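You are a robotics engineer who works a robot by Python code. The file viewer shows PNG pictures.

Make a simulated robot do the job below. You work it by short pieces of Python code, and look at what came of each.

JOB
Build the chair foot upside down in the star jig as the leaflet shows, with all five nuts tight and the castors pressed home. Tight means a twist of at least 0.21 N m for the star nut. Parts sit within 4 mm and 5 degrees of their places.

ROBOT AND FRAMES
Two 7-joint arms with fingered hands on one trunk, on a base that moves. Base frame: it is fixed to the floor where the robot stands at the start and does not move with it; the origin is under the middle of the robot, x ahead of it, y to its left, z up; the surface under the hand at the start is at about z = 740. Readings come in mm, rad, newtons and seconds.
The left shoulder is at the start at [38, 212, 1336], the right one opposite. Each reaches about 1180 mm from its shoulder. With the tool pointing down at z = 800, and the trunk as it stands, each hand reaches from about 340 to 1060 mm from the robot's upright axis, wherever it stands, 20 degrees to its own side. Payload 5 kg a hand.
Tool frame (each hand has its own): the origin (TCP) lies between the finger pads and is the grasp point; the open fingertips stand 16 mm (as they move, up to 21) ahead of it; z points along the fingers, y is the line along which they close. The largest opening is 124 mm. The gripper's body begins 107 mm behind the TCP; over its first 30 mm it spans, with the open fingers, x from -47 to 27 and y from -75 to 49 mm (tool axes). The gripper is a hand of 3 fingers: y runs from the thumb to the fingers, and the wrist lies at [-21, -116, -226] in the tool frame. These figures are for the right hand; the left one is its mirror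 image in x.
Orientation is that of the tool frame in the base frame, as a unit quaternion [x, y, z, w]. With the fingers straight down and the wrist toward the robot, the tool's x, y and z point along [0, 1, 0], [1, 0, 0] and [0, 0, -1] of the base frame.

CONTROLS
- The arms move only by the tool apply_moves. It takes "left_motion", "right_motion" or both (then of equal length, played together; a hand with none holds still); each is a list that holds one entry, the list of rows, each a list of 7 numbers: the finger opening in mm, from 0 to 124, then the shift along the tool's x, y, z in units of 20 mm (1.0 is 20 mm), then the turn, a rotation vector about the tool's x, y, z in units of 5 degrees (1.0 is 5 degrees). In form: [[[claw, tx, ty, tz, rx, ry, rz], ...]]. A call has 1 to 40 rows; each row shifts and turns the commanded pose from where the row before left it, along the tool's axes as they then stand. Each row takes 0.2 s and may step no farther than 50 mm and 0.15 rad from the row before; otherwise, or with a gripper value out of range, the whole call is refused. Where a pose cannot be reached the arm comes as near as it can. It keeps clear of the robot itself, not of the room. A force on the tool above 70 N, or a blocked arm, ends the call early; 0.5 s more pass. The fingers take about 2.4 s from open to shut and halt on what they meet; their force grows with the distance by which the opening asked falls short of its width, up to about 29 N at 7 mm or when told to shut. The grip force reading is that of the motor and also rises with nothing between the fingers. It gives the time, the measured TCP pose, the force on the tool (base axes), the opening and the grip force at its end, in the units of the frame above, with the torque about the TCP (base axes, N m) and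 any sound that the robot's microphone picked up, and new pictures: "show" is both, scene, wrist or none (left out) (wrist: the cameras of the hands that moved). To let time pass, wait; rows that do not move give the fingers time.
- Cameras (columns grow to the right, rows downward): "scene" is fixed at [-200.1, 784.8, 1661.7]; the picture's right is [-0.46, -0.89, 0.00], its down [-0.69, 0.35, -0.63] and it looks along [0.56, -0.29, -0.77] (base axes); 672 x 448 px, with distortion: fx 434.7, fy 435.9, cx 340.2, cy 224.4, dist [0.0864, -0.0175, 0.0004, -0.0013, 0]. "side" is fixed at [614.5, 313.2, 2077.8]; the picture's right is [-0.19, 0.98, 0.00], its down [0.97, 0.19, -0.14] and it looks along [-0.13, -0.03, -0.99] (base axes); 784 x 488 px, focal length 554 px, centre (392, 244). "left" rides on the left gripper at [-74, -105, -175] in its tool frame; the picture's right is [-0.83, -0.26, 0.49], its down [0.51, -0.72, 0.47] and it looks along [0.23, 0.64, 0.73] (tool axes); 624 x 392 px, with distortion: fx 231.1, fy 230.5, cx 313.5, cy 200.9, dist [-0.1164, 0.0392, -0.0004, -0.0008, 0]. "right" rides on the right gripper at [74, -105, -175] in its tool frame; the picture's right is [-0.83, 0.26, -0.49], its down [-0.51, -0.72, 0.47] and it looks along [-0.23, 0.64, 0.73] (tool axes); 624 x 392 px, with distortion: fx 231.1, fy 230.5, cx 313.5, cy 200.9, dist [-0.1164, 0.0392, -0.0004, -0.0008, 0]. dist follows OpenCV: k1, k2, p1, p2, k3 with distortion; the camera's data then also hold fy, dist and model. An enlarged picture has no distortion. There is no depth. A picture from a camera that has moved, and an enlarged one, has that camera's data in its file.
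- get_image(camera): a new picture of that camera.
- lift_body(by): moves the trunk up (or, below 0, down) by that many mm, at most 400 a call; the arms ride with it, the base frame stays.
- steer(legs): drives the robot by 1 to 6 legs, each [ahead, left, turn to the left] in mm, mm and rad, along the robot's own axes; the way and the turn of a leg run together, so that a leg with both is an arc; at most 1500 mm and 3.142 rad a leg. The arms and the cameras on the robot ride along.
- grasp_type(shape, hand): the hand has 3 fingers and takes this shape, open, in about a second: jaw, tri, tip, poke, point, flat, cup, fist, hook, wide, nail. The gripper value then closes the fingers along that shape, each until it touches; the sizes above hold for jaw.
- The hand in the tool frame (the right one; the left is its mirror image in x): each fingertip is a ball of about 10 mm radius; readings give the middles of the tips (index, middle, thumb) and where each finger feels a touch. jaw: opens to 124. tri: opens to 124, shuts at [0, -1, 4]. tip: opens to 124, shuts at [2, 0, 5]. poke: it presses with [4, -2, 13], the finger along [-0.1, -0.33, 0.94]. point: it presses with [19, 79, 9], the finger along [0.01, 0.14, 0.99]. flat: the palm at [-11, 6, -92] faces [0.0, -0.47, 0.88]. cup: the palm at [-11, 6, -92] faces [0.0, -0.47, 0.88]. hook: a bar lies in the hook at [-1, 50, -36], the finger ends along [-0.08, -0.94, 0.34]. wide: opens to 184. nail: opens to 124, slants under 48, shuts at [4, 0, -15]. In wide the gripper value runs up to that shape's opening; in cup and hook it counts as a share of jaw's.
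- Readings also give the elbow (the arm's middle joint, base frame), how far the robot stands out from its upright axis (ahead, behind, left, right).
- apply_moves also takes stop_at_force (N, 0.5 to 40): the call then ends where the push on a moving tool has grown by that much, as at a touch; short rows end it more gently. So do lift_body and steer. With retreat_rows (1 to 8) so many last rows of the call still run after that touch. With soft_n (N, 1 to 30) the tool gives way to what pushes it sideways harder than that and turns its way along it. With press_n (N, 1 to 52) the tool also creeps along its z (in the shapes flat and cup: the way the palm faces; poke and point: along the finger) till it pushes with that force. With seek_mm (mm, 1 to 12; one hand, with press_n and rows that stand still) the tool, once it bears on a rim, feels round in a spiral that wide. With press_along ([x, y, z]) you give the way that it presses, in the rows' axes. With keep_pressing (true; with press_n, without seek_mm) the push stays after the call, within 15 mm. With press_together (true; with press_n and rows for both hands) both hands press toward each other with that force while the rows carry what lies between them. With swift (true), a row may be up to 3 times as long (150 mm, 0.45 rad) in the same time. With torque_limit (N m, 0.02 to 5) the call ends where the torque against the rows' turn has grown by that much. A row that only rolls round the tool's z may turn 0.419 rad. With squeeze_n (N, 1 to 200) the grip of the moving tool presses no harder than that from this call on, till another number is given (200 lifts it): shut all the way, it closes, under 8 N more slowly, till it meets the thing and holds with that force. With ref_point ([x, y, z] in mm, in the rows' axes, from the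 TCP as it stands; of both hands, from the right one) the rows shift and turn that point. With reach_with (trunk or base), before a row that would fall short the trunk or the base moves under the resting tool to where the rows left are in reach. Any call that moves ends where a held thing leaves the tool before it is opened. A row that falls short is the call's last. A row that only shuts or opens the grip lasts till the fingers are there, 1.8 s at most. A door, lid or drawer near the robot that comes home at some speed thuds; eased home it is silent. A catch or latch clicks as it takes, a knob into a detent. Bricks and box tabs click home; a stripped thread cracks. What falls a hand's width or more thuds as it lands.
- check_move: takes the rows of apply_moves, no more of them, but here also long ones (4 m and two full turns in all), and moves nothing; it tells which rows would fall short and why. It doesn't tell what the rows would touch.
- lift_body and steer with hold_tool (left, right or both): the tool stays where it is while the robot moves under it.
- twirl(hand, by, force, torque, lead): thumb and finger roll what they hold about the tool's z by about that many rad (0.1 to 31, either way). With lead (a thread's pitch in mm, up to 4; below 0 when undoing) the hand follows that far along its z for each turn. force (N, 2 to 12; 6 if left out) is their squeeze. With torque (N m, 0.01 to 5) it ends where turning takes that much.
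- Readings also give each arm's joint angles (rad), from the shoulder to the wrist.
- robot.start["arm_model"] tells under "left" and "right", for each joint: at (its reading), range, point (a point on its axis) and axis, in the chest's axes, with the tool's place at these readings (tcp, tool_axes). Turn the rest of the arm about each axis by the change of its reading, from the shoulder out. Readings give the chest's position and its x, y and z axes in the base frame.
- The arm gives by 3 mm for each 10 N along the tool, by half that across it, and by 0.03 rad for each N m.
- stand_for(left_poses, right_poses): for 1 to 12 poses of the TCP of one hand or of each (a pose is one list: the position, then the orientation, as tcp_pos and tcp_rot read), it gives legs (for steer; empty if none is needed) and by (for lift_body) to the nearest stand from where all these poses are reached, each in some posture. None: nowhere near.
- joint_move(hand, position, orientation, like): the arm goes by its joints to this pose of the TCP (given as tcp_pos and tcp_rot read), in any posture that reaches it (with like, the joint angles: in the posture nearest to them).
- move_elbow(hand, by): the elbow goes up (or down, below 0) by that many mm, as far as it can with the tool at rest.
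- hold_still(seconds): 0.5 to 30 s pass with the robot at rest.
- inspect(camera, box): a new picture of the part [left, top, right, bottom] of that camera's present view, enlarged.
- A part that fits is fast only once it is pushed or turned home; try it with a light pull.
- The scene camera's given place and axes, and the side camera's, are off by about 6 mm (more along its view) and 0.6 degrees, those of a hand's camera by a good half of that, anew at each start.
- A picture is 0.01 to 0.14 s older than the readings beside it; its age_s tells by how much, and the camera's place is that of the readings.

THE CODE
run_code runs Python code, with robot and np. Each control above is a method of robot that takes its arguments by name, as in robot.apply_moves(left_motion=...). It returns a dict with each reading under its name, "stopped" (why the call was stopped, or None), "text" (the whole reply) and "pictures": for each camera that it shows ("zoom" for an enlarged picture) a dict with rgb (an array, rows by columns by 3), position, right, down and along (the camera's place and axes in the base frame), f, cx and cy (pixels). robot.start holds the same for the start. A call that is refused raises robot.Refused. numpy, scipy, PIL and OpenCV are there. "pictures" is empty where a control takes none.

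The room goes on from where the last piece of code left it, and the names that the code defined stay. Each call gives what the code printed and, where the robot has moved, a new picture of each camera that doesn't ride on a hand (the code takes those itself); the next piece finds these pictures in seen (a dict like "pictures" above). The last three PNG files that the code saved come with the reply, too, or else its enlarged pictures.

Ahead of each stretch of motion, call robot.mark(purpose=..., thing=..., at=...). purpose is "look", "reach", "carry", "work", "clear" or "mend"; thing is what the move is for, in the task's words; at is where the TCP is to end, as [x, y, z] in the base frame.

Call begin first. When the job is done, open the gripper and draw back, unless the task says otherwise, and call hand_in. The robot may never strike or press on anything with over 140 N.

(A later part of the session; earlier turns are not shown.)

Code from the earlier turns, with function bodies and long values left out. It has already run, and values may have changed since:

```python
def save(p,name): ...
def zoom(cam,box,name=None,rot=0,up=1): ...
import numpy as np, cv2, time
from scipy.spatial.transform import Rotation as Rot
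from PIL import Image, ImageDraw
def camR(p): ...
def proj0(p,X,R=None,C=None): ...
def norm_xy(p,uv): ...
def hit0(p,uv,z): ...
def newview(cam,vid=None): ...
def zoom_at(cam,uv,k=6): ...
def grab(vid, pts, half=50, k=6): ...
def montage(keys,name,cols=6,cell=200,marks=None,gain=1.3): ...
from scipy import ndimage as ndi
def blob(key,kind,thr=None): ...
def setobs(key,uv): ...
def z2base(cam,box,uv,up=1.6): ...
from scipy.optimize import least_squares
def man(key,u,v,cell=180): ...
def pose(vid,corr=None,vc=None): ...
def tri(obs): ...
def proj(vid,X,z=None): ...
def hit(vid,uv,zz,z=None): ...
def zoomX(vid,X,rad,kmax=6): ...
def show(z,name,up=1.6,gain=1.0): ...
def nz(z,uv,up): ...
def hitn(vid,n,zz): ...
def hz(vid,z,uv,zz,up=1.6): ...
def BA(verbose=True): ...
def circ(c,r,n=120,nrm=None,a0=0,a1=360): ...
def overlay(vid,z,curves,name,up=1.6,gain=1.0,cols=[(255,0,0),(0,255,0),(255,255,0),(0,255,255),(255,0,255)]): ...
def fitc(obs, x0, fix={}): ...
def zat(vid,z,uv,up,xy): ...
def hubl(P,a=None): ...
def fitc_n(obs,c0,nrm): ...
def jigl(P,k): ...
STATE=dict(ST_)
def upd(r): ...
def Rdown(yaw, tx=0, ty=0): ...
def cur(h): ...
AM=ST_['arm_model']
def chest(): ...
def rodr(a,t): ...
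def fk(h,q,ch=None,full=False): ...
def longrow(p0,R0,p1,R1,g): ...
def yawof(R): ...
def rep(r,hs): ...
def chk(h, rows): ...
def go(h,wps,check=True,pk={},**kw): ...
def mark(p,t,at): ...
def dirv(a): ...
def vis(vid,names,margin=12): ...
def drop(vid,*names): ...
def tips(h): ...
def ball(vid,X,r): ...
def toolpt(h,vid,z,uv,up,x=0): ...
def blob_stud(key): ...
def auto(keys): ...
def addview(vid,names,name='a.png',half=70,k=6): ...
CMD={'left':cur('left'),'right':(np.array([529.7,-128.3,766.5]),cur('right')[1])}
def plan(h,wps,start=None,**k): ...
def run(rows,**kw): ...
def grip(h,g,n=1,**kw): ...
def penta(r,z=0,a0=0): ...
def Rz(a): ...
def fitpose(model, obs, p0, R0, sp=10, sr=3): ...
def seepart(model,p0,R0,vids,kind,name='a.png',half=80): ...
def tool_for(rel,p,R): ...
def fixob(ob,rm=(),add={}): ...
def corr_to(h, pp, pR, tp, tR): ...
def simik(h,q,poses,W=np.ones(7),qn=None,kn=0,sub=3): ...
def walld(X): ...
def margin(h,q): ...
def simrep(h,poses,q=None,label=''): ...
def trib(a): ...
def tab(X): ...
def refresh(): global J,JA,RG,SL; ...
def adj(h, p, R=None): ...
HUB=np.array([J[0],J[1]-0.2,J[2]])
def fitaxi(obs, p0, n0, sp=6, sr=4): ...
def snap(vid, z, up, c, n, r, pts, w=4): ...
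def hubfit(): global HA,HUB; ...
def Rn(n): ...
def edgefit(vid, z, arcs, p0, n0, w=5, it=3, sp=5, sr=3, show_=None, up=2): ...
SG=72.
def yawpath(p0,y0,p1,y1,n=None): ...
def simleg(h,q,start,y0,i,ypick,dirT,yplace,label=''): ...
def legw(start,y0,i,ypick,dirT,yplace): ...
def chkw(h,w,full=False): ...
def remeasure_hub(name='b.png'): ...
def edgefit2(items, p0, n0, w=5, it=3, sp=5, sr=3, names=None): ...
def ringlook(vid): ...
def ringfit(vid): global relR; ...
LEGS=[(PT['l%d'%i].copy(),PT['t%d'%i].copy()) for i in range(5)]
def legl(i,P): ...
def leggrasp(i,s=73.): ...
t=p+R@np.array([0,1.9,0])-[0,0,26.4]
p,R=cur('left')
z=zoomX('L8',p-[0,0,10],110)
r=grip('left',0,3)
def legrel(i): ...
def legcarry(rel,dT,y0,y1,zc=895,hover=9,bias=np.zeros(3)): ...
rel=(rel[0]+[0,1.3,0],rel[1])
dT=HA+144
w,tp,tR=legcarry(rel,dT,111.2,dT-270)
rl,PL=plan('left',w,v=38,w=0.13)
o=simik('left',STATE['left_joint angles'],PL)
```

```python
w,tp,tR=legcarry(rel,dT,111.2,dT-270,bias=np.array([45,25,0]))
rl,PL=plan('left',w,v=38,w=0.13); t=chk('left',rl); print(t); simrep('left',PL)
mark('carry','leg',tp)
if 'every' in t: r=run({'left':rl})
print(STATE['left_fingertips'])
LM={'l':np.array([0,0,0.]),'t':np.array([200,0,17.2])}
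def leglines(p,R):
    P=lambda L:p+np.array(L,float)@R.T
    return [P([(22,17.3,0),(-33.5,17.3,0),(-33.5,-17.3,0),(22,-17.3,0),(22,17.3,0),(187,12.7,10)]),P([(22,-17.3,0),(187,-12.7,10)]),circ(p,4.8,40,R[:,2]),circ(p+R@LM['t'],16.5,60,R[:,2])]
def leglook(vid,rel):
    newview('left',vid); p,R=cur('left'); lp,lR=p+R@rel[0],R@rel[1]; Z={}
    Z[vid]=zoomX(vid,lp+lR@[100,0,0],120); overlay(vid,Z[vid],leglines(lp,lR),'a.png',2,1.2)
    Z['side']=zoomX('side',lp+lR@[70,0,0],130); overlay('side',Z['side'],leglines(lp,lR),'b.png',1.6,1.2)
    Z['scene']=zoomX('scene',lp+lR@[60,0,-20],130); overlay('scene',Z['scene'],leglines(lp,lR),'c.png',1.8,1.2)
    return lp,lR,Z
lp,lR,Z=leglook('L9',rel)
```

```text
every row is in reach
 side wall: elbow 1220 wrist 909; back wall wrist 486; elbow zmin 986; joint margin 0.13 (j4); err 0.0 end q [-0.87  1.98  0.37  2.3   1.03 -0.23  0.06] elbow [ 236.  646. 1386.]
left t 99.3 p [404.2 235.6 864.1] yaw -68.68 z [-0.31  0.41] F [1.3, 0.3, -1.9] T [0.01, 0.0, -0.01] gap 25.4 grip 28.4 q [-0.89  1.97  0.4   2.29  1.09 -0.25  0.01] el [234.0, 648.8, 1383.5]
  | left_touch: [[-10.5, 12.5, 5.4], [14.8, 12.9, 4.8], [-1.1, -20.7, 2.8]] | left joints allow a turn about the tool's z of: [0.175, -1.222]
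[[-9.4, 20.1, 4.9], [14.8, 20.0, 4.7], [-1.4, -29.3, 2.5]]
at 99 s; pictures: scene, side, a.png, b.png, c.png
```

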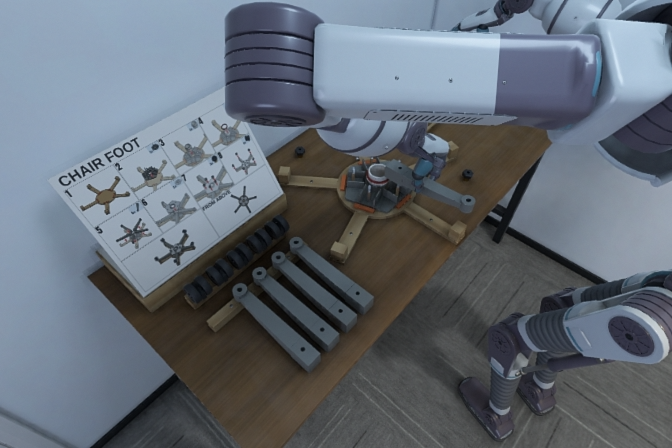

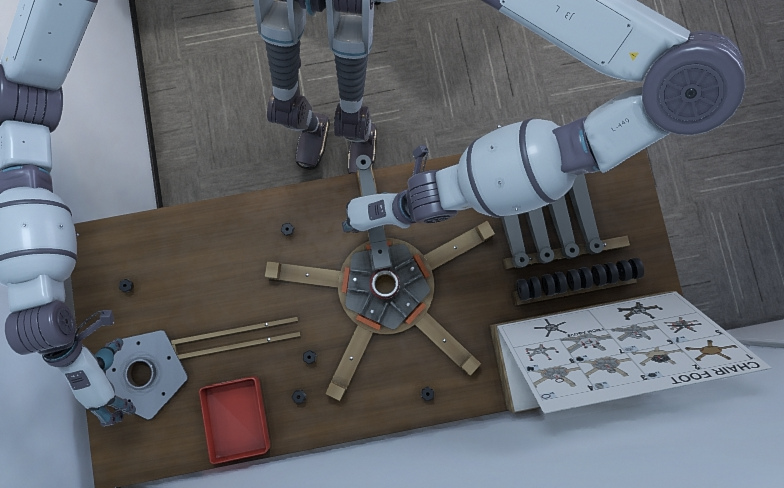

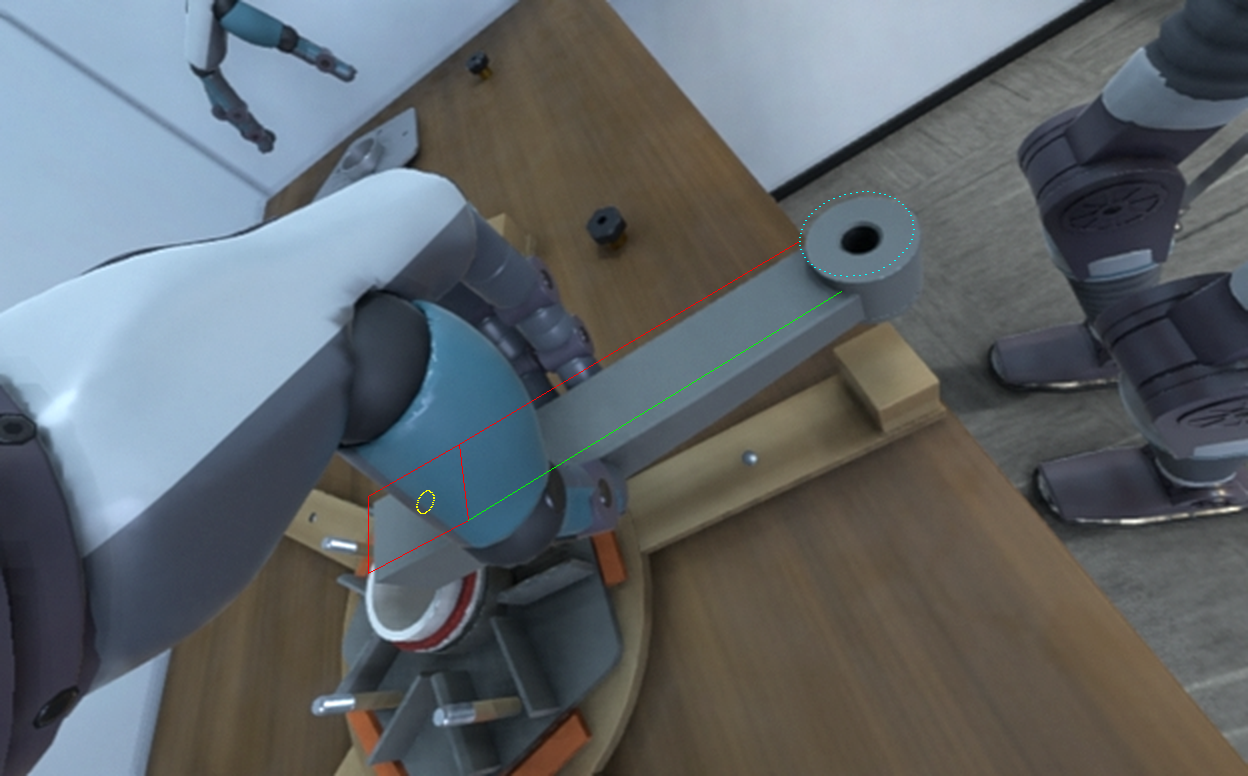

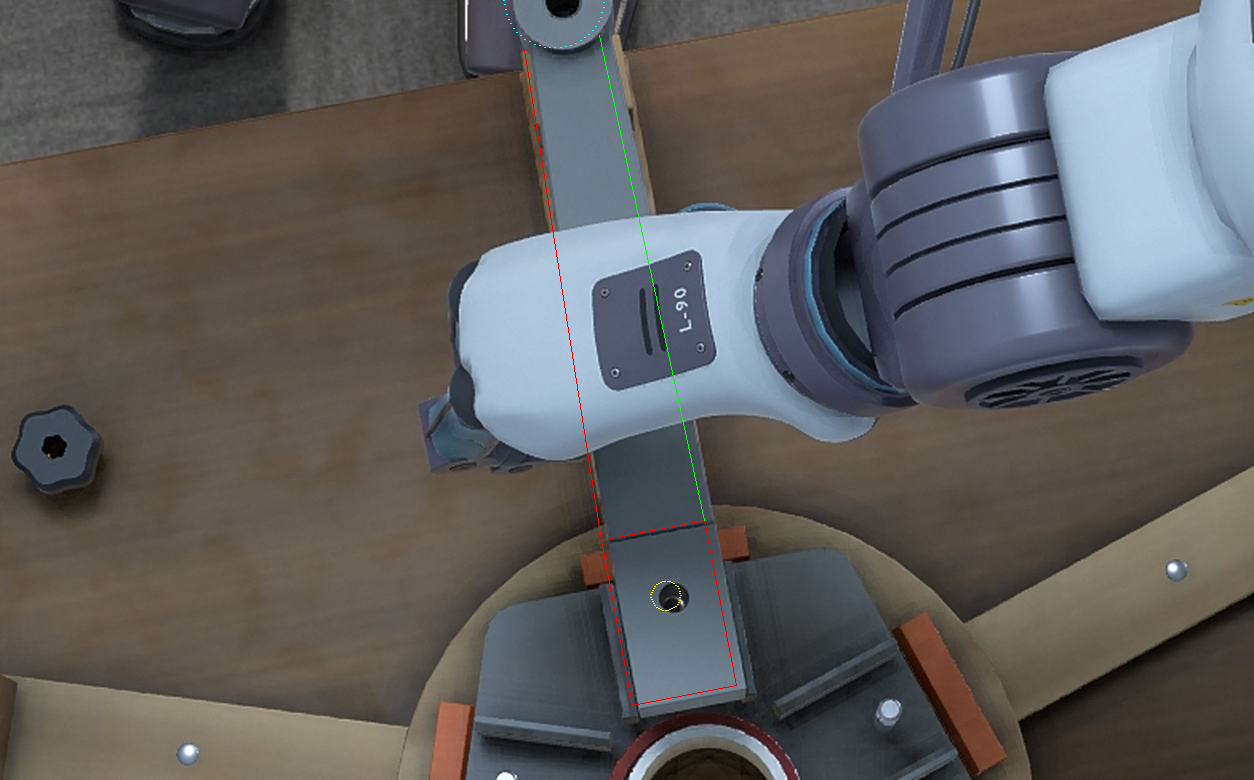

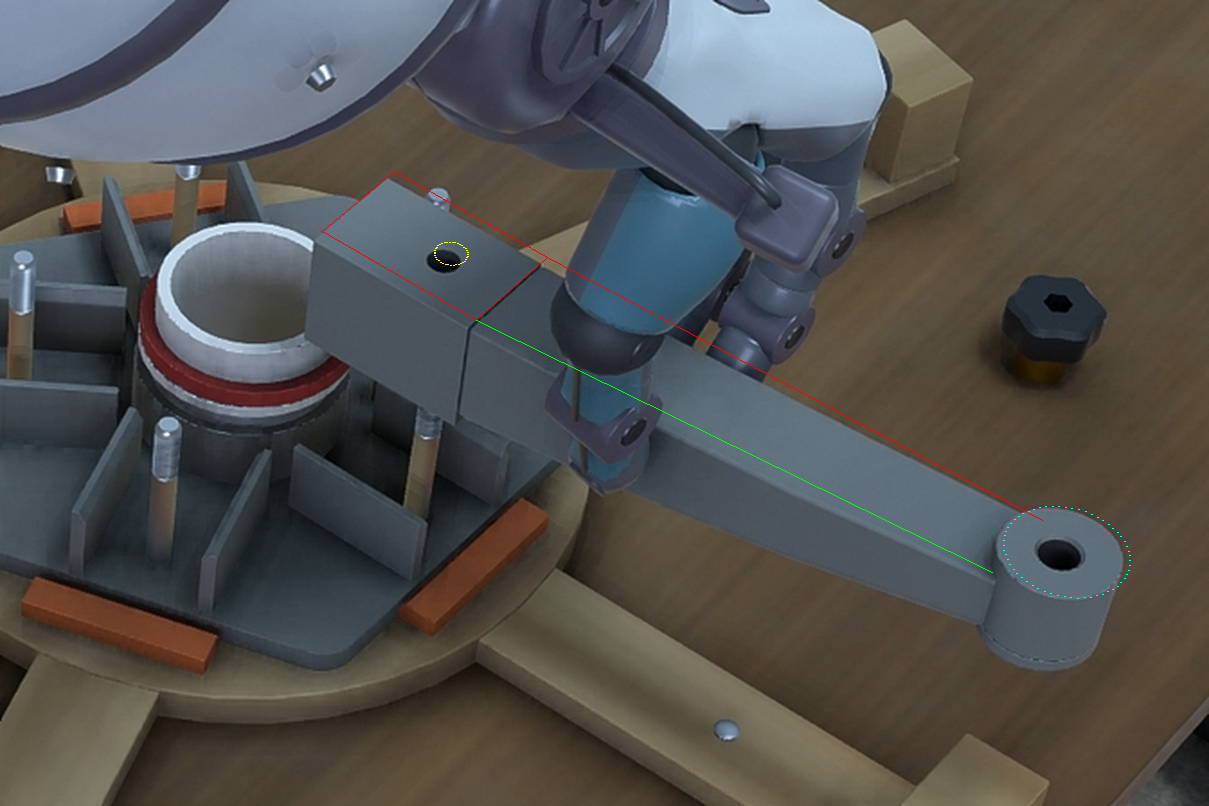

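```python
LD=dict(w=17.4,a=-33.7,b=22.,h=40.)
def legsegs(D):
    w,a,b,h=D['w'],D['a'],D['b'],D['h']; S=[]
    for sg in(1,-1):
        S+=[((a+3,sg*w,0),(b-3,sg*w,0),[(0,0,1),(0,sg,0)]),((a+3,sg*w,-h),(b-3,sg*w,-h),[(0,sg,0)]),((a,sg*w,-4),(a,sg*w,-h+4),[(0,sg,0),(-1,0,0)])]
    S+=[((a,-w+3,0),(a,w-3,0),[(0,0,1),(-1,0,0)]),((a,-w+3,-h),(a,w-3,-h),[(-1,0,0)])]
    return S
def snapline(vid,z,A,B,n=7,w=4,g=None):
    X=A+(B-A)*np.linspace(0,1,n)[:,None]; uv=proj(vid,X,z); t=uv[-1]-uv[0]
    if np.linalg.norm(t)<12: return []
    t/=np.linalg.norm(t); nn=np.array([t[1],-t[0]]); s=np.arange(-w-1,w+1.01,0.25); out=[]; H,W=g.shape[:2]
    for i,q in enumerate(uv):
        if not(w+4<q[0]<W-w-4 and w+4<q[1]<H-w-4): continue
        prof=np.mean([[ndi.map_coordinates(g[...,k],((q+b*t-0.5)[:,None]+nn[:,None]*s)[::-1],order=1) for k in range(3)] for b in(-3,-1.5,0,1.5,3)],0)
        gr=np.linalg.norm(np.gradient(prof,axis=1),axis=0)*4; j=4+np.argmax(gr[4:-4])
        if gr[j]>3 and 4<j<len(s)-5: out.append((i/(n-1),q+nn*s[j],nn))
    return out
def legfit(lp,lR,ob,Zs,fitD=False,names=None,w=4,fixpose=False):
    D=dict(LD); G={v:cv2.GaussianBlur(z['rgb'].astype(np.float32),(0,0),0.7) for v,z in Zs.items()}
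    E=[]
    for it in range(4):
        def un(x):
            D2=dict(D); 
            if fitD: D2['w']+=x[6]; D2['a']+=x[7]; D2['h']+=x[8]
            return lp+x[:3],Rot.from_rotvec(np.radians(x[3:6])).as_matrix()@lR,D2
        def res(x):
            p,R,D2=un(x); o=[]; S=legsegs(D2)
            for vid,n,xy in ob:
                Rc,C=pose(vid); Y=(p+R@LM[n]-C)@Rc; o+=list((Y[:2]/Y[2]-xy)*Y[2]/(0.12 if vid in('side','scene') else 0.6))
            for vid,si,t,q,nn,sc in E:
                X=p+R@(np.array(S[si][0])*(1-t)+np.array(S[si][1])*t); o.append((proj(vid,X,Zs[vid])[0]-q)@nn*sc/(0.3 if vid in('side','scene') else 1.0))
            return np.r_[o,x[:3]/3,x[3:6]/1.5,x[6:]/2]
        s=least_squares(res,np.zeros(9 if fitD else 6),loss='cauchy' if it else 'soft_l1',f_scale=1.5); lp,lR,D=un(s.x)
        if it==3: break
        E=[]
        for vid,z in Zs.items():
            C=pose(vid)[1]; v=lR.T@(C-lp); sc=np.linalg.norm(v)/z['f']; v/=np.linalg.norm(v)
            for si,(A,B,N) in enumerate(legsegs(D)):
                if max(np.dot(n,v) for n in N)>0.25:
                    E+=[(vid,si,t,q,nn,sc) for t,q,nn in snapline(vid,z,lp+lR@A,lp+lR@B,w=w if it==0 else 2.5,g=G[vid])]
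    f=s.fun[:2*len(ob)]; e=s.fun[2*len(ob):2*len(ob)+len(E)]
    print('holes res',np.abs(f).max().round(1),'edges',len(E),'inl',(np.abs(e)<1.5).sum(),'p',lp,'dir %.2f'%np.degrees(np.arctan2(lR[1,0],lR[0,0])),'pitch(tip up) %.2f roll %.2f'%(lR[2,0]*57.3,lR[2,1]*57.3), D if fitD else '')
    if names:
        for (vid,z),nm in zip(Zs.items(),names):
            im=overlay(vid,z,[lp+np.array([A,B],float)@lR.T for A,B,N in legsegs(D)]+[circ(lp,4.8,40,lR[:,2])],nm,1.6,1.2,cols=[(255,0,0)]); d=ImageDraw.Draw(im)
            for q,ee in zip(E,e):
                if q[0]==vid: u,v=q[3]*1.6-0.5; d.ellipse([u-2,v-2,u+2,v+2],outline=(0,255,0) if abs(ee)<1.5 else (255,128,0))
            im.save(nm)
    return lp,lR,D
# sizes, from a leg that lies on the table
a,b=LEGS[2]; R2_=Rz(np.degrees(np.arctan2(*(b-a)[1::-1])))
ob=seepart(LM,a,R2_,['side','scene'],'hole',name='c.png')
_,_,D=legfit(a,R2_,ob,{v:zoomX(v,a-[0,0,15],40) for v in('side','scene')},fitD=True); LD.update(D)
ob=seepart(LM,lp,lR,['side','scene','L9'],'hole',name='c.png'); ob=fixob(ob,[('L9','l')])
lp2,lR2,_=legfit(lp,lR,ob,{v:zoomX(v,lp-[0,0,15],40) for v in('side','scene')},names=['a.png','b.png'])
print('bottom of hole',lp2-40*lR2[:,2],'stud',HUB+70*dirv(dT))
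```

```text
holes res 0.9 edges 50 inl 50 p [192.78 630.83 779.54] dir 21.40 pitch(tip up) 0.07 roll -0.09 {'w': np.float64(17.930593772675063), 'a': np.float64(-33.87273722508577), 'b': 22.0, 'h': np.float64(39.62821971584694)}
holes res 3.0 edges 56 inl 53 p [473.52 267.55 866.56] dir -158.59 pitch(tip up) 0.84 roll 0.33 
bottom of hole [473.06 267.11 826.56] stud [471.32 265.94 752.  ]
at 99 s; pictures: c.png, a.png, b.png
```

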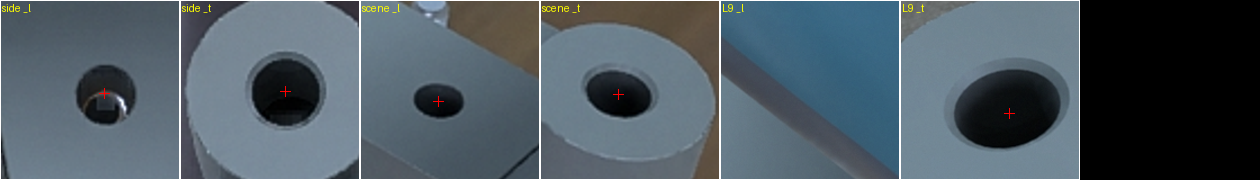

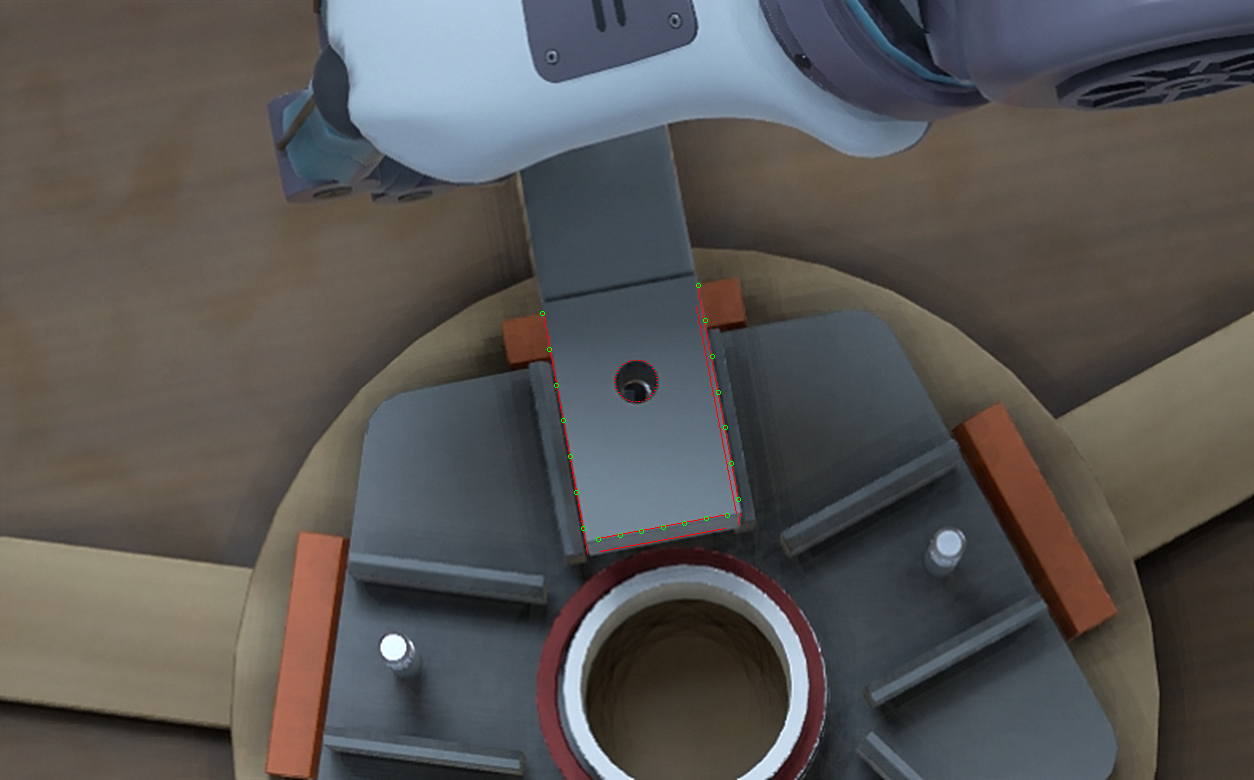

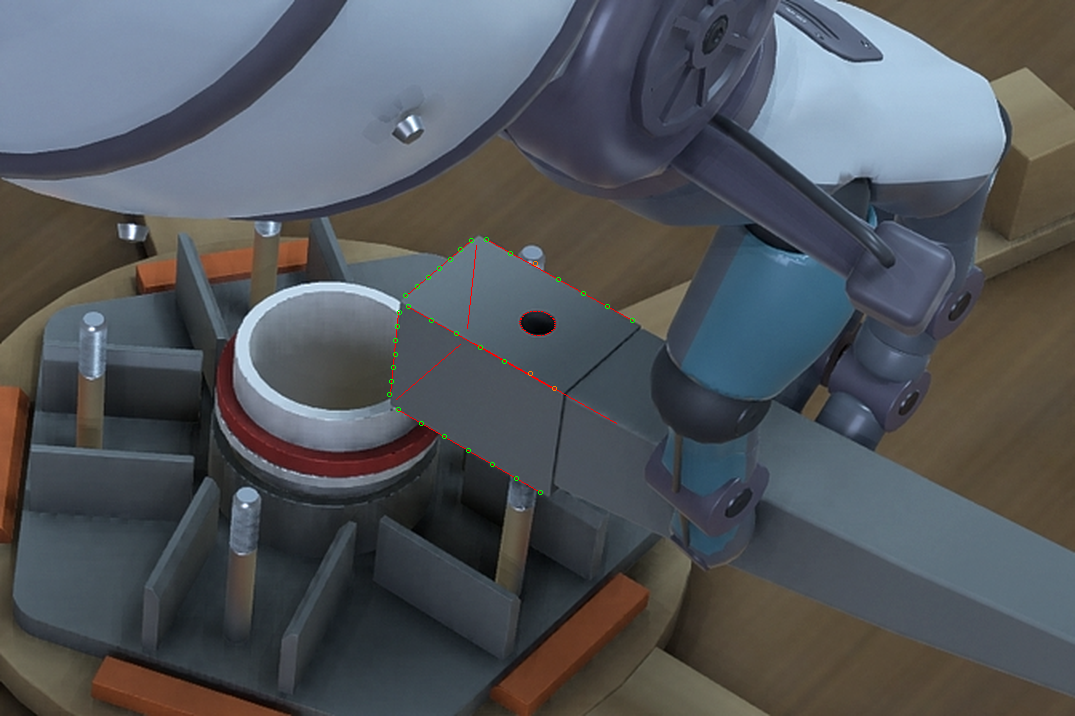

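```python
def legdown(lp,lR,dT,f=6):
    st=HUB+70*dirv(dT); a,Ra=corr_to('left',lp,lR,np.r_[st[:2],818+40+3],Rz(dT)); b=a-[0,0,64]
    mark('carry','leg',b+[0,0,3])
    r=go('left',[(a,Ra,None,1.5),(b,Ra,None)],pk=dict(v=6,acc=0.5),stop_at_force=f); return r
p,R=cur('left'); rel=(R.T@(lp2-p),R.T@lR2)
r=legdown(lp2,lR2,dT)
p,R=cur('left'); print('leg now',p+R@rel[0])
show(zoomX('scene',HUB+110*dirv(dT)+[0,0,40],150),'a.png',1.8,1.2); show(zoomX('side',HUB+70*dirv(dT)+[0,0,40],40),'b.png',1.6,1.2)
```

```text
STOPPED: stopped in row 13 (left hand): the force on the tool changed by as much as was asked; the commanded pose now lies on the row's line, as far along as the tool got
left t 103.0 p [402.  233.2 796.2] yaw -68.79 z [0.46 0.67] F [2.5, -1.1, -1.0] T [-0.06, -0.01, -0.04] gap 24.2 grip 28.1 q [-1.13  2.    0.52  2.21  0.69 -0.21  0.33] el [258.4, 637.3, 1332.7]
  | left_touch: [[-9.1, 12.7, 5.2], [14.7, 13.0, 5.6], [-1.0, -21.3, 3.5]] | left joints allow a turn about the tool's z of: [2.269, 0.0] | stopped in row 13 (left hand): the force on the tool changed by as much as was asked; the commanded pose now lies on the row's line, as far along as the tool got
leg now [471.35 264.99 799.73]
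at 103 s; pictures: scene, side, a.png, b.png
```

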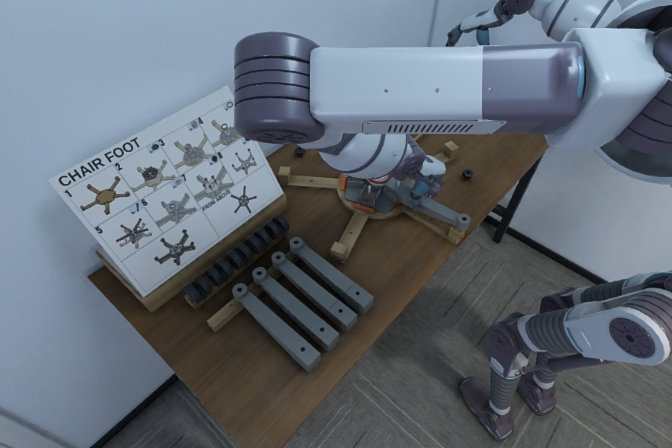

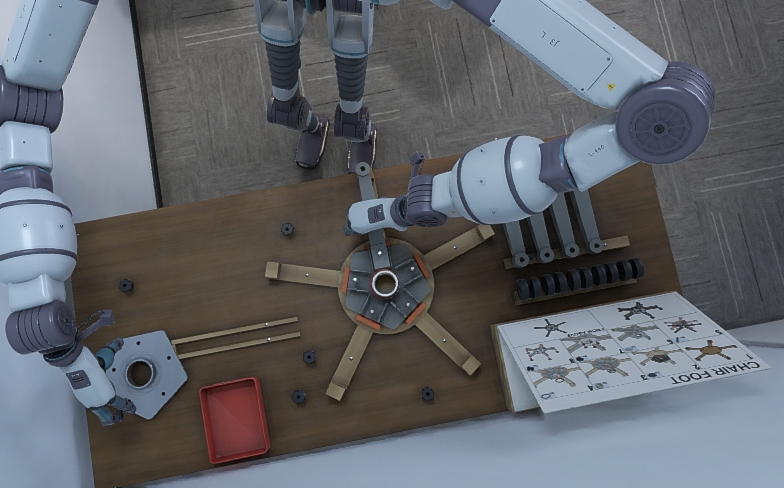

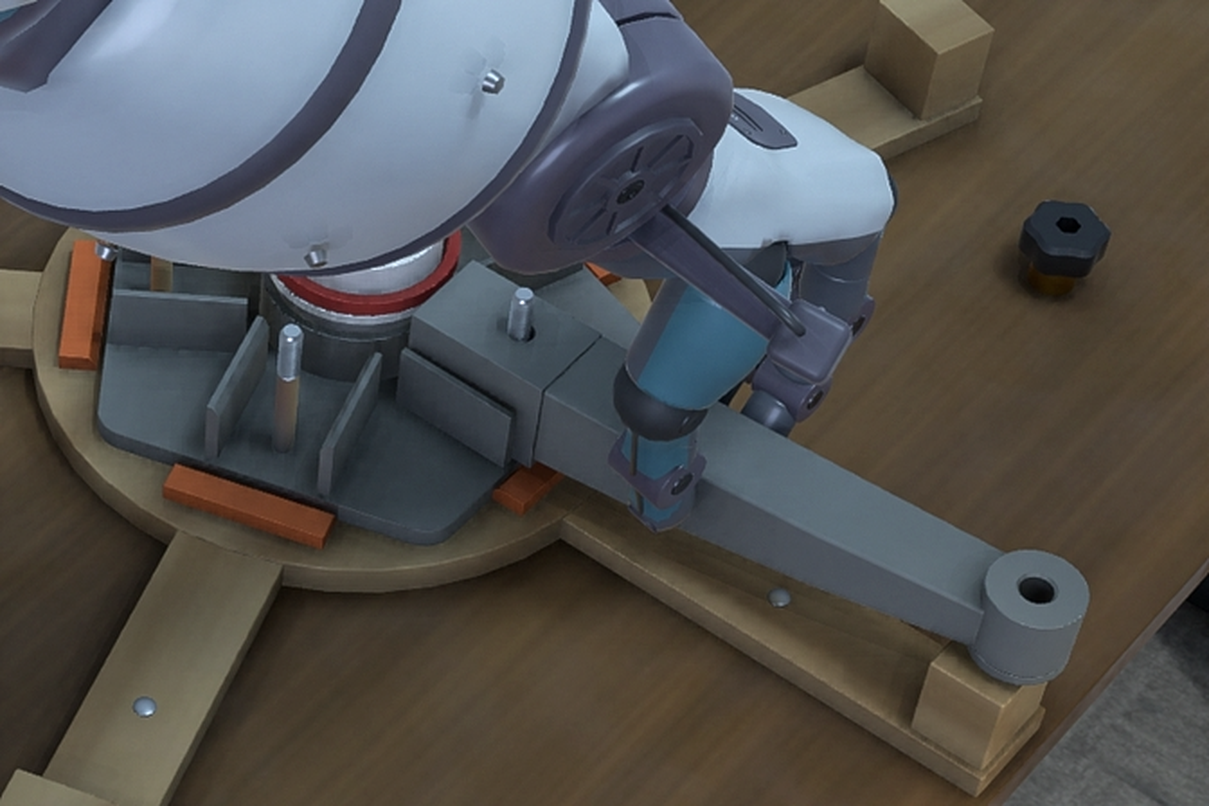

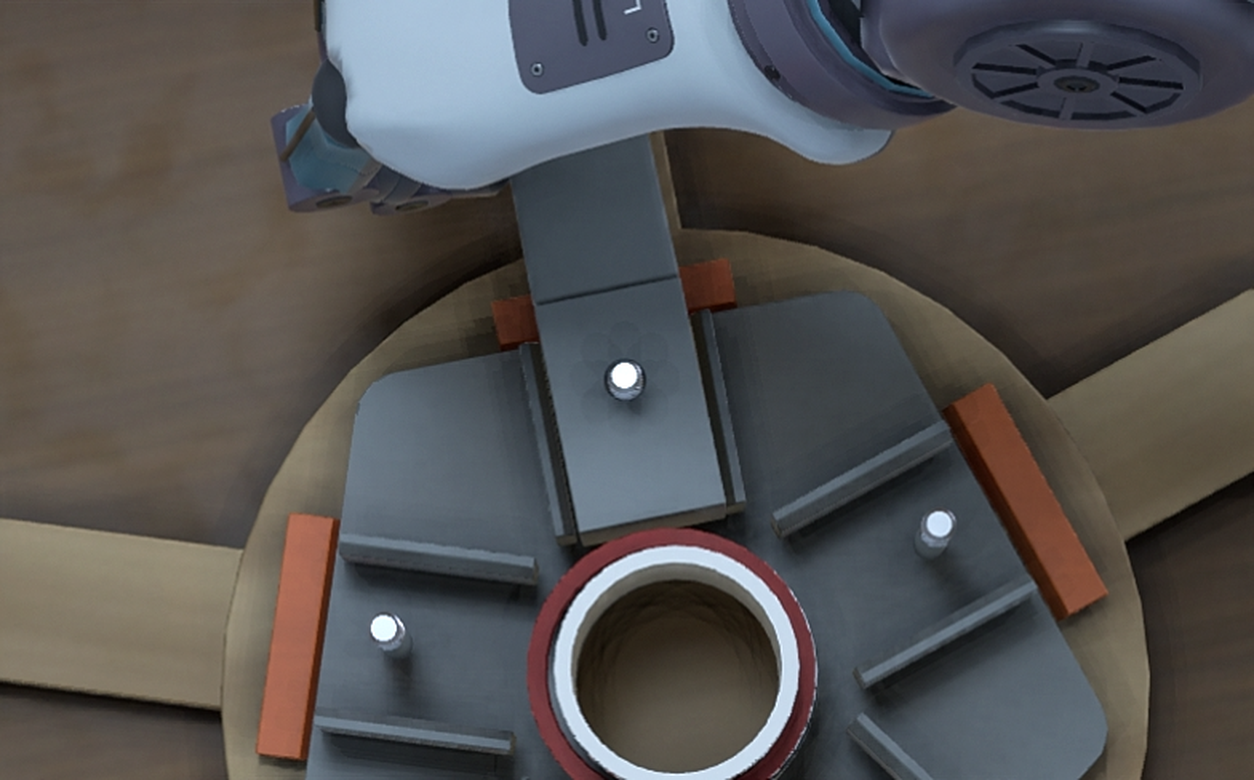

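```python
def simik(h,q,poses,sub=3):
    q=np.array(q,float); out=[]; rg=AM[h]['rg']+np.array([0.02,-0.02]); ch=chest()
    for (pt,Rt,*_) in poses:
        for it in range(sub):
            p,R,P,A=fk(h,q,ch,True); Jm=np.r_[np.cross(A,p-P).T/1000,A.T]
            e=np.r_[(pt-p)/1000,Rot.from_matrix(Rt@R.T).as_rotvec()]; Wi=np.ones(7)
            for k in range(3):
                dq=Wi*(Jm.T@np.linalg.solve((Jm*Wi)@Jm.T+1e-5*np.eye(6),e)); bad=((q+dq<rg[:,0])&(dq<0))|((q+dq>rg[:,1])&(dq>0))
                if not (bad&(Wi>0)).any(): break
                Wi[bad]=0
            q=np.clip(q+dq,rg[:,0]-.02,rg[:,1]+.02)
        p,R,P,A=fk(h,q,ch,True); out.append((q.copy(),P,np.linalg.norm(pt-p)))
    return out
p,R=CMD['left']; mark('clear','leg',p+[0,0,60])
r=grip('left',48,1); print(STATE['left_fingertips'])
q=STATE['left_joint angles']; st=CMD['left']; y=-68.7; W=[]
for i,yp,dT_,yl in ((0,-68.6,-14.6,-104.6),(1,-68.6,57.4,-32.6),(2,-68.6,129.4,39.4),(3,111.4,-86.6,3.4)):
    w,t=legw(st[0],y,i,yp,dT_,yl); W+=w
    q,st=simleg('left',q,st,y,i,yp,dT_,yl,'leg %d'%i); y=yl
    try: print(chkw('left',W))
    except Exception as e: print(e)
```

```text
left t 104.5 p [400.1 232.5 795.1] yaw -68.68 z [0.46 0.67] F [0.1, -0.2, -0.4] T [0.04, 0.01, -0.01] gap 47.7 grip 0.0 q [-1.13  2.    0.52  2.22  0.68 -0.21  0.33] el [260.5, 637.0, 1333.0]
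  | left_mean force: [1.08, 0.38, 0.29] | right_mean force: [-0.09, -0.11, 0.05] | left joints allow a turn about the tool's z of: [2.269, 0.0]
[[-9.3, 33.4, 4.8], [15.1, 33.6, 5.3], [-0.8, -35.1, 4.7]]
leg 0 side wall: elbow 993 wrist 794; back wall wrist 161; elbow zmin 1347; joint margin 0.02 (j2); err 10.1 end q [-1.12  2.54  0.51  1.38 -0.12  0.79  1.04] elbow [ 445.  468. 1366.]
('every row is in reach', 6)
leg 1 side wall: elbow 993 wrist 794; back wall wrist 161; elbow zmin 1366; joint margin 0.02 (j2); err 0.0 end q [-0.98  2.09  0.4   1.77  0.07 -0.04  1.54] elbow [ 291.  620. 1376.]
('every row is in reach', 12)
leg 2 side wall: elbow 1189 wrist 916; back wall wrist 297; elbow zmin 1252; joint margin 0.09 (j4); err 0.0 end q [ 1.3   1.35 -1.83  2.27  0.24 -1.31  2.05] elbow [ 152.  672. 1252.]
('every row is in reach', 19)
leg 3 side wall: elbow 1130 wrist 717; back wall wrist 506; elbow zmin 1177; joint margin 0.04 (j4); err 0.0 end q [ 1.38  0.9  -1.8   2.16  0.28 -1.25  1.66] elbow [ 324.  567. 1177.]
row 22 goes too far
at 105 s; pictures: scene, side
```

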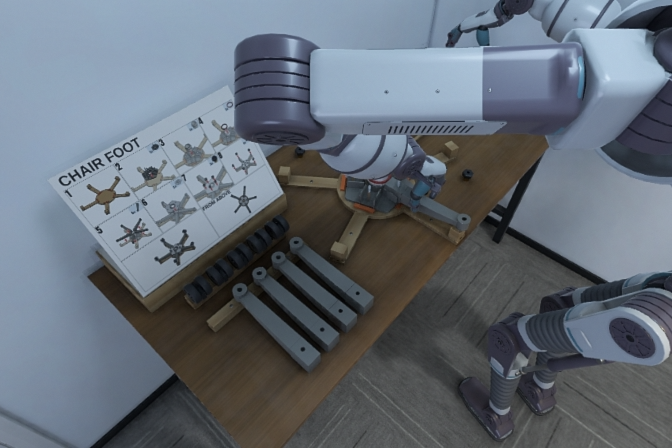

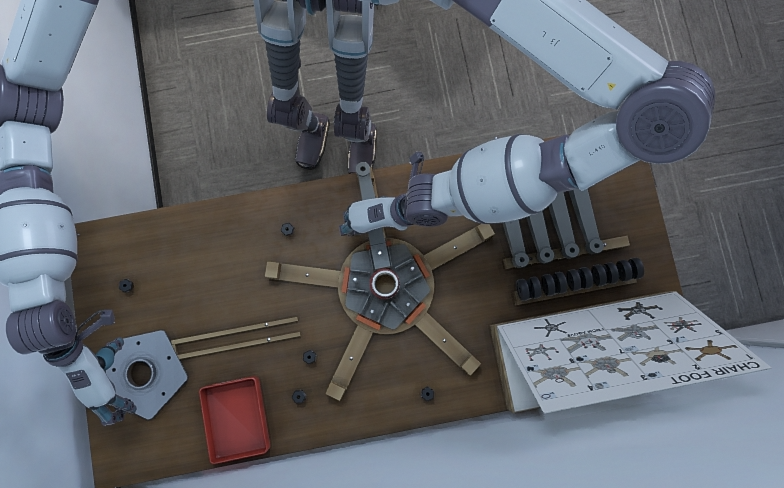

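```python
def legapproach(i,side,y0):
    g,d=leggrasp(i,71 if side<0 else 75); Rg=Rdown(d+90*side); tg=g+Rg@np.array([0,5.5,0]); p,R=CMD['left']
    a=np.r_[p[:2],865]; b=np.r_[tg[:2],865]; y1=d+90*side; n=int(abs(y1-y0)//80+1)
    w=[(a,None,48,45)]+[(a+(b-a)*k/n,Rdown(y0+(y1-y0)*k/n),46,45) for k in range(1,n)]+[(b,Rg,44,45),(tg+[0,0,28],Rg,44)]
    return w,g,tg,Rg
w,g,tg,Rg=legapproach(0,-1,-68.7)
rl,PL=plan('left',w); print(chk('left',rl)); q1=simrep('left',PL)
def selfmotion(h,q,dz):
    q=np.array(q); p0,R0,P,A=fk(h,q,None,True); z0=P[3][2]
    for it in range(400):
        p,R,P,A=fk(h,q,None,True)
        if abs(P[3][2]-z0)>=abs(dz): break
        Jm=np.r_[np.cross(A,p-P).T/1000,A.T]; n=np.linalg.svd(Jm)[2][-1]; dzq=np.r_[np.cross(A[:3],P[3]-P[:3])[:,2],0,0,0,0]
        n*=np.sign(n@dzq)*np.sign(dz); e=np.r_[(p0-p)/1000,Rot.from_matrix(R0@R.T).as_rotvec()]; q=q+0.02*n+np.linalg.pinv(Jm)@e
    return q
for dz in (-120,-200,-280):
    q=selfmotion('left',q1,dz); print(dz,q); st=(tg+[0,0,28],Rg); y=-68.6
    for i,yp,dT_,yl in ((0,-68.6,-14.6,-104.6),(1,-68.6,57.4,-32.6),(2,-68.6,129.4,39.4),(3,111.4,-86.6,3.4)):
        q,st=simleg('left',q,st,y,i,yp,dT_,yl,' leg %d'%i); y=yl
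mark('reach','leg',tg+[0,0,28])
r=run({'left':rl})
```

```text
every row is in reach
 side wall: elbow 1202 wrist 905; back wall wrist 465; elbow zmin 1347; joint margin 0.08 (j1); err 0.0 end q [-0.51  2.1  -0.59  1.92  0.69  0.59  0.15] elbow [ 224.  634. 1469.]
-120 [ 1.44  1.78 -1.97  1.92 -0.82  0.64  1.38]
 leg 0 side wall: elbow 1096 wrist 794; back wall wrist 161; elbow zmin 1201; joint margin 0.50 (j4); err 0.0 end q [ 1.48  0.84 -1.64  1.35 -1.04  1.08  1.55] elbow [ 361.  544. 1201.]
 leg 1 side wall: elbow 1100 wrist 794; back wall wrist 161; elbow zmin 1053; joint margin 0.06 (j7); err 352.4 end q [ 0.37  0.95 -0.25  1.77 -2.01  0.93  2.81] elbow [  97.  597. 1053.]
 leg 2 side wall: elbow 903 wrist 986; back wall wrist 297; elbow zmin 865; joint margin 0.06 (j7); err 206.2 end q [-0.1  -0.19  0.95  2.35 -2.67  1.32  2.95] elbow [-120.  151.  886.]
 leg 3 side wall: elbow 746 wrist 906; back wall wrist 578; elbow zmin 872; joint margin 0.02 (j2); err 379.3 end q [ 0.06 -0.38  0.68  2.24 -2.67  1.35  2.41] elbow [-35.  55. 887.]
-200 [ 2.14  1.93 -2.46  1.92 -1.14  0.86  1.6 ]
 leg 0 side wall: elbow 1062 wrist 794; back wall wrist 161; elbow zmin 1267; joint margin 0.03 (j3); err 0.0 end q [ 1.77  0.77 -2.14  1.35 -0.67  0.9   1.37] elbow [ 402.  524. 1282.]
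 leg 1 side wall: elbow 1066 wrist 794; back wall wrist 161; elbow zmin 1071; joint margin 0.05 (j7); err 171.6 end q [ 0.4   1.   -0.32  1.76 -1.99  0.88  2.84] elbow [ 102.  609. 1071.]
 leg 2 side wall: elbow 919 wrist 986; back wall wrist 297; elbow zmin 867; joint margin 0.03 (j7); err 207.3 end q [-0.11 -0.16  0.94  2.35 -2.66  1.33  2.98] elbow [-128.  165.  887.]
 leg 3 side wall: elbow 759 wrist 820; back wall wrist 561; elbow zmin 873; joint margin 0.03 (j7); err 382.5 end q [-0.25 -0.37  0.42  2.34 -2.66  1.11  2.54] elbow [-164.   53.  930.]
-280 [ 2.43  2.1  -2.55  1.92 -1.33  1.07  1.69]
 leg 0 side wall: elbow 1075 wrist 794; back wall wrist 161; elbow zmin 1192; joint margin 0.05 (j3); err 0.1 end q [ 1.7   0.8  -2.    1.35 -0.78  0.95  1.43] elbow [ 390.  533. 1259.]
 leg 1 side wall: elbow 1079 wrist 794; back wall wrist 161; elbow zmin 1127; joint margin 0.03 (j1); err 972.5 end q [ 2.46  2.5  -1.66  1.81 -2.33  0.59  1.84] elbow [-256.  528. 1127.]
 leg 2 side wall: elbow 1273 wrist 1035; back wall wrist 264; elbow zmin 1127; joint margin 0.02 (j2); err 897.3 end q [ 2.05  2.54 -2.42  2.01 -1.75  0.26  2.96] elbow [-330.  501. 1236.]
 leg 3 side wall: elbow 1228 wrist 1314; back wall wrist 563; elbow zmin 983; joint margin 0.02 (j2); err 827.6 end q [ 2.93  2.54 -2.49  1.1  -2.03  0.75  2.96] elbow [-118.  499.  983.]
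left t 107.5 p [302.5 537.7 805.7] yaw -68.57 z [-0.25  0.07] F [-0.5, -1.0, 0.2] T [-0.01, -0.02, 0.01] gap 44.5 grip 0.1 q [-0.6   2.16 -0.58  1.92  0.82  0.64  0.05] el [251.6, 621.2, 1472.6]
  | left joints allow a turn about the tool's z of: [3.84, -1.745]
at 107 s; pictures: scene, side
```

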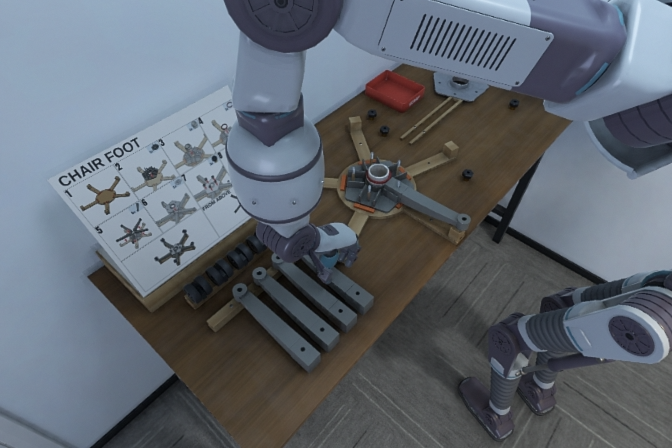

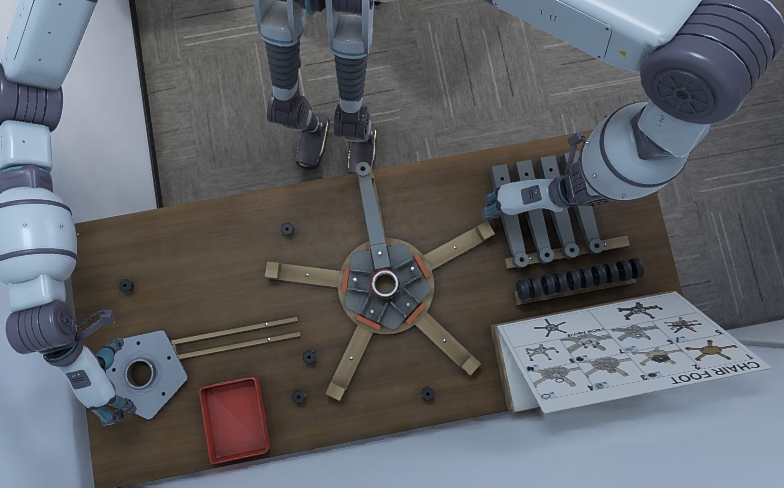

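```python
import itertools,io,contextlib
def simleg2(q,start,y0,i,ypick,dirT,yplace,first=False):
    g,d=leggrasp(i); t=HUB+(70+SG)*dirv(dirT)+[0,0,44]
    w=([] if first else [(np.r_[start[0][:2],865],None,None,0)]+yawpath(np.r_[start[0][:2],865],y0,np.r_[g[:2],865],ypick))+[(g,Rdown(ypick),None,0),(g+[0,0,115],None,None,0)]+yawpath(g+[0,0,115],ypick,t+[0,0,95],yplace)+[(t,None,None,0)]
    P=[]; p,R=start
    for x in w:
        R1=R if x[1] is None else x[1]; rv=Rot.from_matrix(R.T@R1).as_rotvec(); n=int(max(np.linalg.norm(x[0]-p)/45,np.linalg.norm(rv)/0.15))+1
        P+=[(p+(x[0]-p)*k/n,R@Rot.from_rotvec(rv*k/n).as_matrix()) for k in range(1,n+1)]; p,R=x[0],R1
    o=simik('left',q,P,sub=2); Q=np.array([x[0] for x in o])
    return o[-1][0],(t,Rdown(yplace)),min(margin('left',x[0])[0] for x in o),max(x[2] for x in o),np.abs(np.diff(Q,axis=0)).sum(),o[-1][1][3],margin('left',o[-1][0])[0]
res=[]
def rec(q,st,y,left,tg_,seq,cost,mm):
    if not left: res.append((cost,mm,seq)); return
    opts=[(left[0],-68.6)]+([(left[-1],111.4)] if seq else [])
    for i,yp in opts:
        for dT_ in tg_:
            yl=dT_+(yp-21.4)
            if yl>120: continue
            q2,st2,m,e,L,elb,me=simleg2(q,st,y,i,yp,dT_,yl,first=not seq)
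            if e>3 or me<0.1: continue
            rec(q2,st2,yl,[k for k in left if k!=i],[k for k in tg_ if k!=dT_],seq+[(i,'A' if yp<0 else 'B',dT_,round(m,2),round(me,2),int(elb[2]))],cost+L,min(mm,m))
t0=time.time(); rec(np.array(STATE['left_joint angles']),CMD['left'],-68.6,[0,1,2,3],[-14.6,57.4,129.4,-86.6],[],0,9); print(time.time()-t0,len(res))
for x in sorted(res,key=lambda x:x[0])[:12]: print(round(x[0],1),round(x[1],2),x[2])
```

```text
0.7058143615722656 0
at 107 s; pictures: none, as the robot has not moved
```

```python
q0=np.array(STATE['left_joint angles'])
for dT_ in [-14.6,57.4,129.4,-86.6]:
    o=simleg2(q0,CMD['left'],-68.6,0,-68.6,dT_,dT_-90,True); print(dT_,o[0],np.round(o[2:5],2),o[5].round())
def circle(h,q,sgn,N=500):
    q=np.array(q); p0,R0=fk(h,q); out=[]; prev=None
    for it in range(N):
        p,R,P,A=fk(h,q,None,True); Jm=np.r_[np.cross(A,p-P).T/1000,A.T]; n=np.linalg.svd(Jm)[2][-1]
        n*=sgn*np.sign(n[0]) if prev is None else np.sign(n@prev); prev=n
        out.append((q.copy(),P[3].copy())); q=q+0.02*n+np.linalg.pinv(Jm)@np.r_[(p0-p)/1000,Rot.from_matrix(R0@R.T).as_rotvec()]
        if margin(h,q)[0]<0: break
    return out
for sg in(1,-1):
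    C_=circle('left',q0,sg)
    for q,e in C_[::25]+C_[-1:]: print(sg,q,e.round())
```

```text
-14.6 [-1.11  2.54  0.48  1.4  -0.11  0.78  1.02] [ 0.03 22.81  6.44] [ 440.  469. 1377.]
57.4 [-0.91  2.3   0.14  1.75  1.8   0.22 -0.02] [0.23 0.4  5.3 ] [ 350.  566. 1421.]
129.4 [-0.79  2.39 -0.51  2.28  2.75  1.01  0.16] [  0.11 167.     8.94] [ 351.  549. 1471.]
-86.6 [-1.08  2.54  0.7   1.78 -0.9   1.16  0.79] [ 0.02 92.07  7.51] [ 444.  461. 1393.]
1 [-0.6   2.16 -0.58  1.92  0.82  0.64  0.05] [ 251.  619. 1472.]
1 [-0.41  2.02 -0.61  1.92  0.49  0.53  0.31] [ 182.  650. 1463.]
1 [-0.2   1.92 -0.7   1.92  0.16  0.48  0.59] [ 128.  669. 1447.]
1 [ 0.05  1.84 -0.85  1.92 -0.14  0.48  0.84] [  84.  679. 1428.]
1 [ 0.36  1.79 -1.09  1.92 -0.38  0.51  1.04] [  49.  685. 1408.]
1 [ 0.71  1.76 -1.37  1.92 -0.55  0.54  1.18] [  22.  687. 1390.]
1 [ 1.07  1.76 -1.67  1.91 -0.69  0.59  1.29] [  -2.  688. 1371.]
1 [ 1.43  1.77 -1.96  1.91 -0.81  0.64  1.39] [ -26.  686. 1350.]
1 [ 1.79  1.82 -2.24  1.91 -0.96  0.72  1.49] [ -55.  681. 1319.]
1 [ 2.14  1.93 -2.46  1.91 -1.14  0.86  1.6 ] [ -95.  667. 1267.]
1 [ 2.45  2.12 -2.56  1.91 -1.35  1.09  1.7 ] [-136.  630. 1181.]
1 [ 2.49  2.15 -2.57  1.91 -1.38  1.13  1.71] [-141.  621. 1164.]
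-1 [-0.6   2.16 -0.58  1.92  0.82  0.64  0.05] [ 251.  619. 1472.]
-1 [-0.8   2.35 -0.6   1.91  1.12  0.84 -0.15] [ 336.  565. 1462.]
-1 [-1.    2.56 -0.68  1.91  1.36  1.11 -0.26] [ 417.  492. 1421.]
at 107 s; pictures: none, as the robot has not moved
```

```python
def seqw(seq):
    W=[]; p=CMD['left'][0]; y=-68.6
    for k,(i,yp,dT_) in enumerate(seq):
        g,d=leggrasp(i); t=HUB+(70+SG)*dirv(dT_)+[0,0,44]; yl=dT_+yp-21.4
        W+=([] if k==0 else [(np.r_[p[:2],865],None,None,0)]+yawpath(np.r_[p[:2],865],y,np.r_[g[:2],865],yp))+[(g,Rdown(yp),None,0),(g+[0,0,115],None,None,0)]+yawpath(g+[0,0,115],yp,t+[0,0,95],yl)+[(t,None,None,0)]
        p,y=t,yl
    return W
A_,B_=-68.6,111.4
for seq in ([(0,A_,-14.6),(1,A_,57.4),(2,A_,129.4)],[(0,A_,57.4),(1,A_,129.4),(3,B_,-86.6)],[(0,A_,57.4),(1,A_,-14.6),(2,A_,129.4)],[(0,A_,129.4),(3,B_,-86.6),(1,A_,57.4)],[(0,A_,129.4),(1,A_,57.4),(2,A_,-14.6)],[(0,A_,57.4),(1,A_,129.4),(3,B_,-14.6)]):
    try: print(seq,chkw('left',seqw(seq)))
    except Exception as e: print(seq,e)
```

```text
[(0, -68.6, -14.6), (1, -68.6, 57.4), (2, -68.6, 129.4)] ('every row is in reach', 17)
[(0, -68.6, 57.4), (1, -68.6, 129.4), (3, 111.4, -86.6)] ('every row is in reach', 18)
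[(0, -68.6, 57.4), (1, -68.6, -14.6), (2, -68.6, 129.4)] ('every row is in reach', 17)
[(0, -68.6, 129.4), (3, 111.4, -86.6), (1, -68.6, 57.4)] ('every row is in reach', 18)
[(0, -68.6, 129.4), (1, -68.6, 57.4), (2, -68.6, -14.6)] ('every row is in reach', 18)
[(0, -68.6, 57.4), (1, -68.6, 129.4), (3, 111.4, -14.6)] ('every row is in reach', 17)
at 107 s; pictures: scene, side
```

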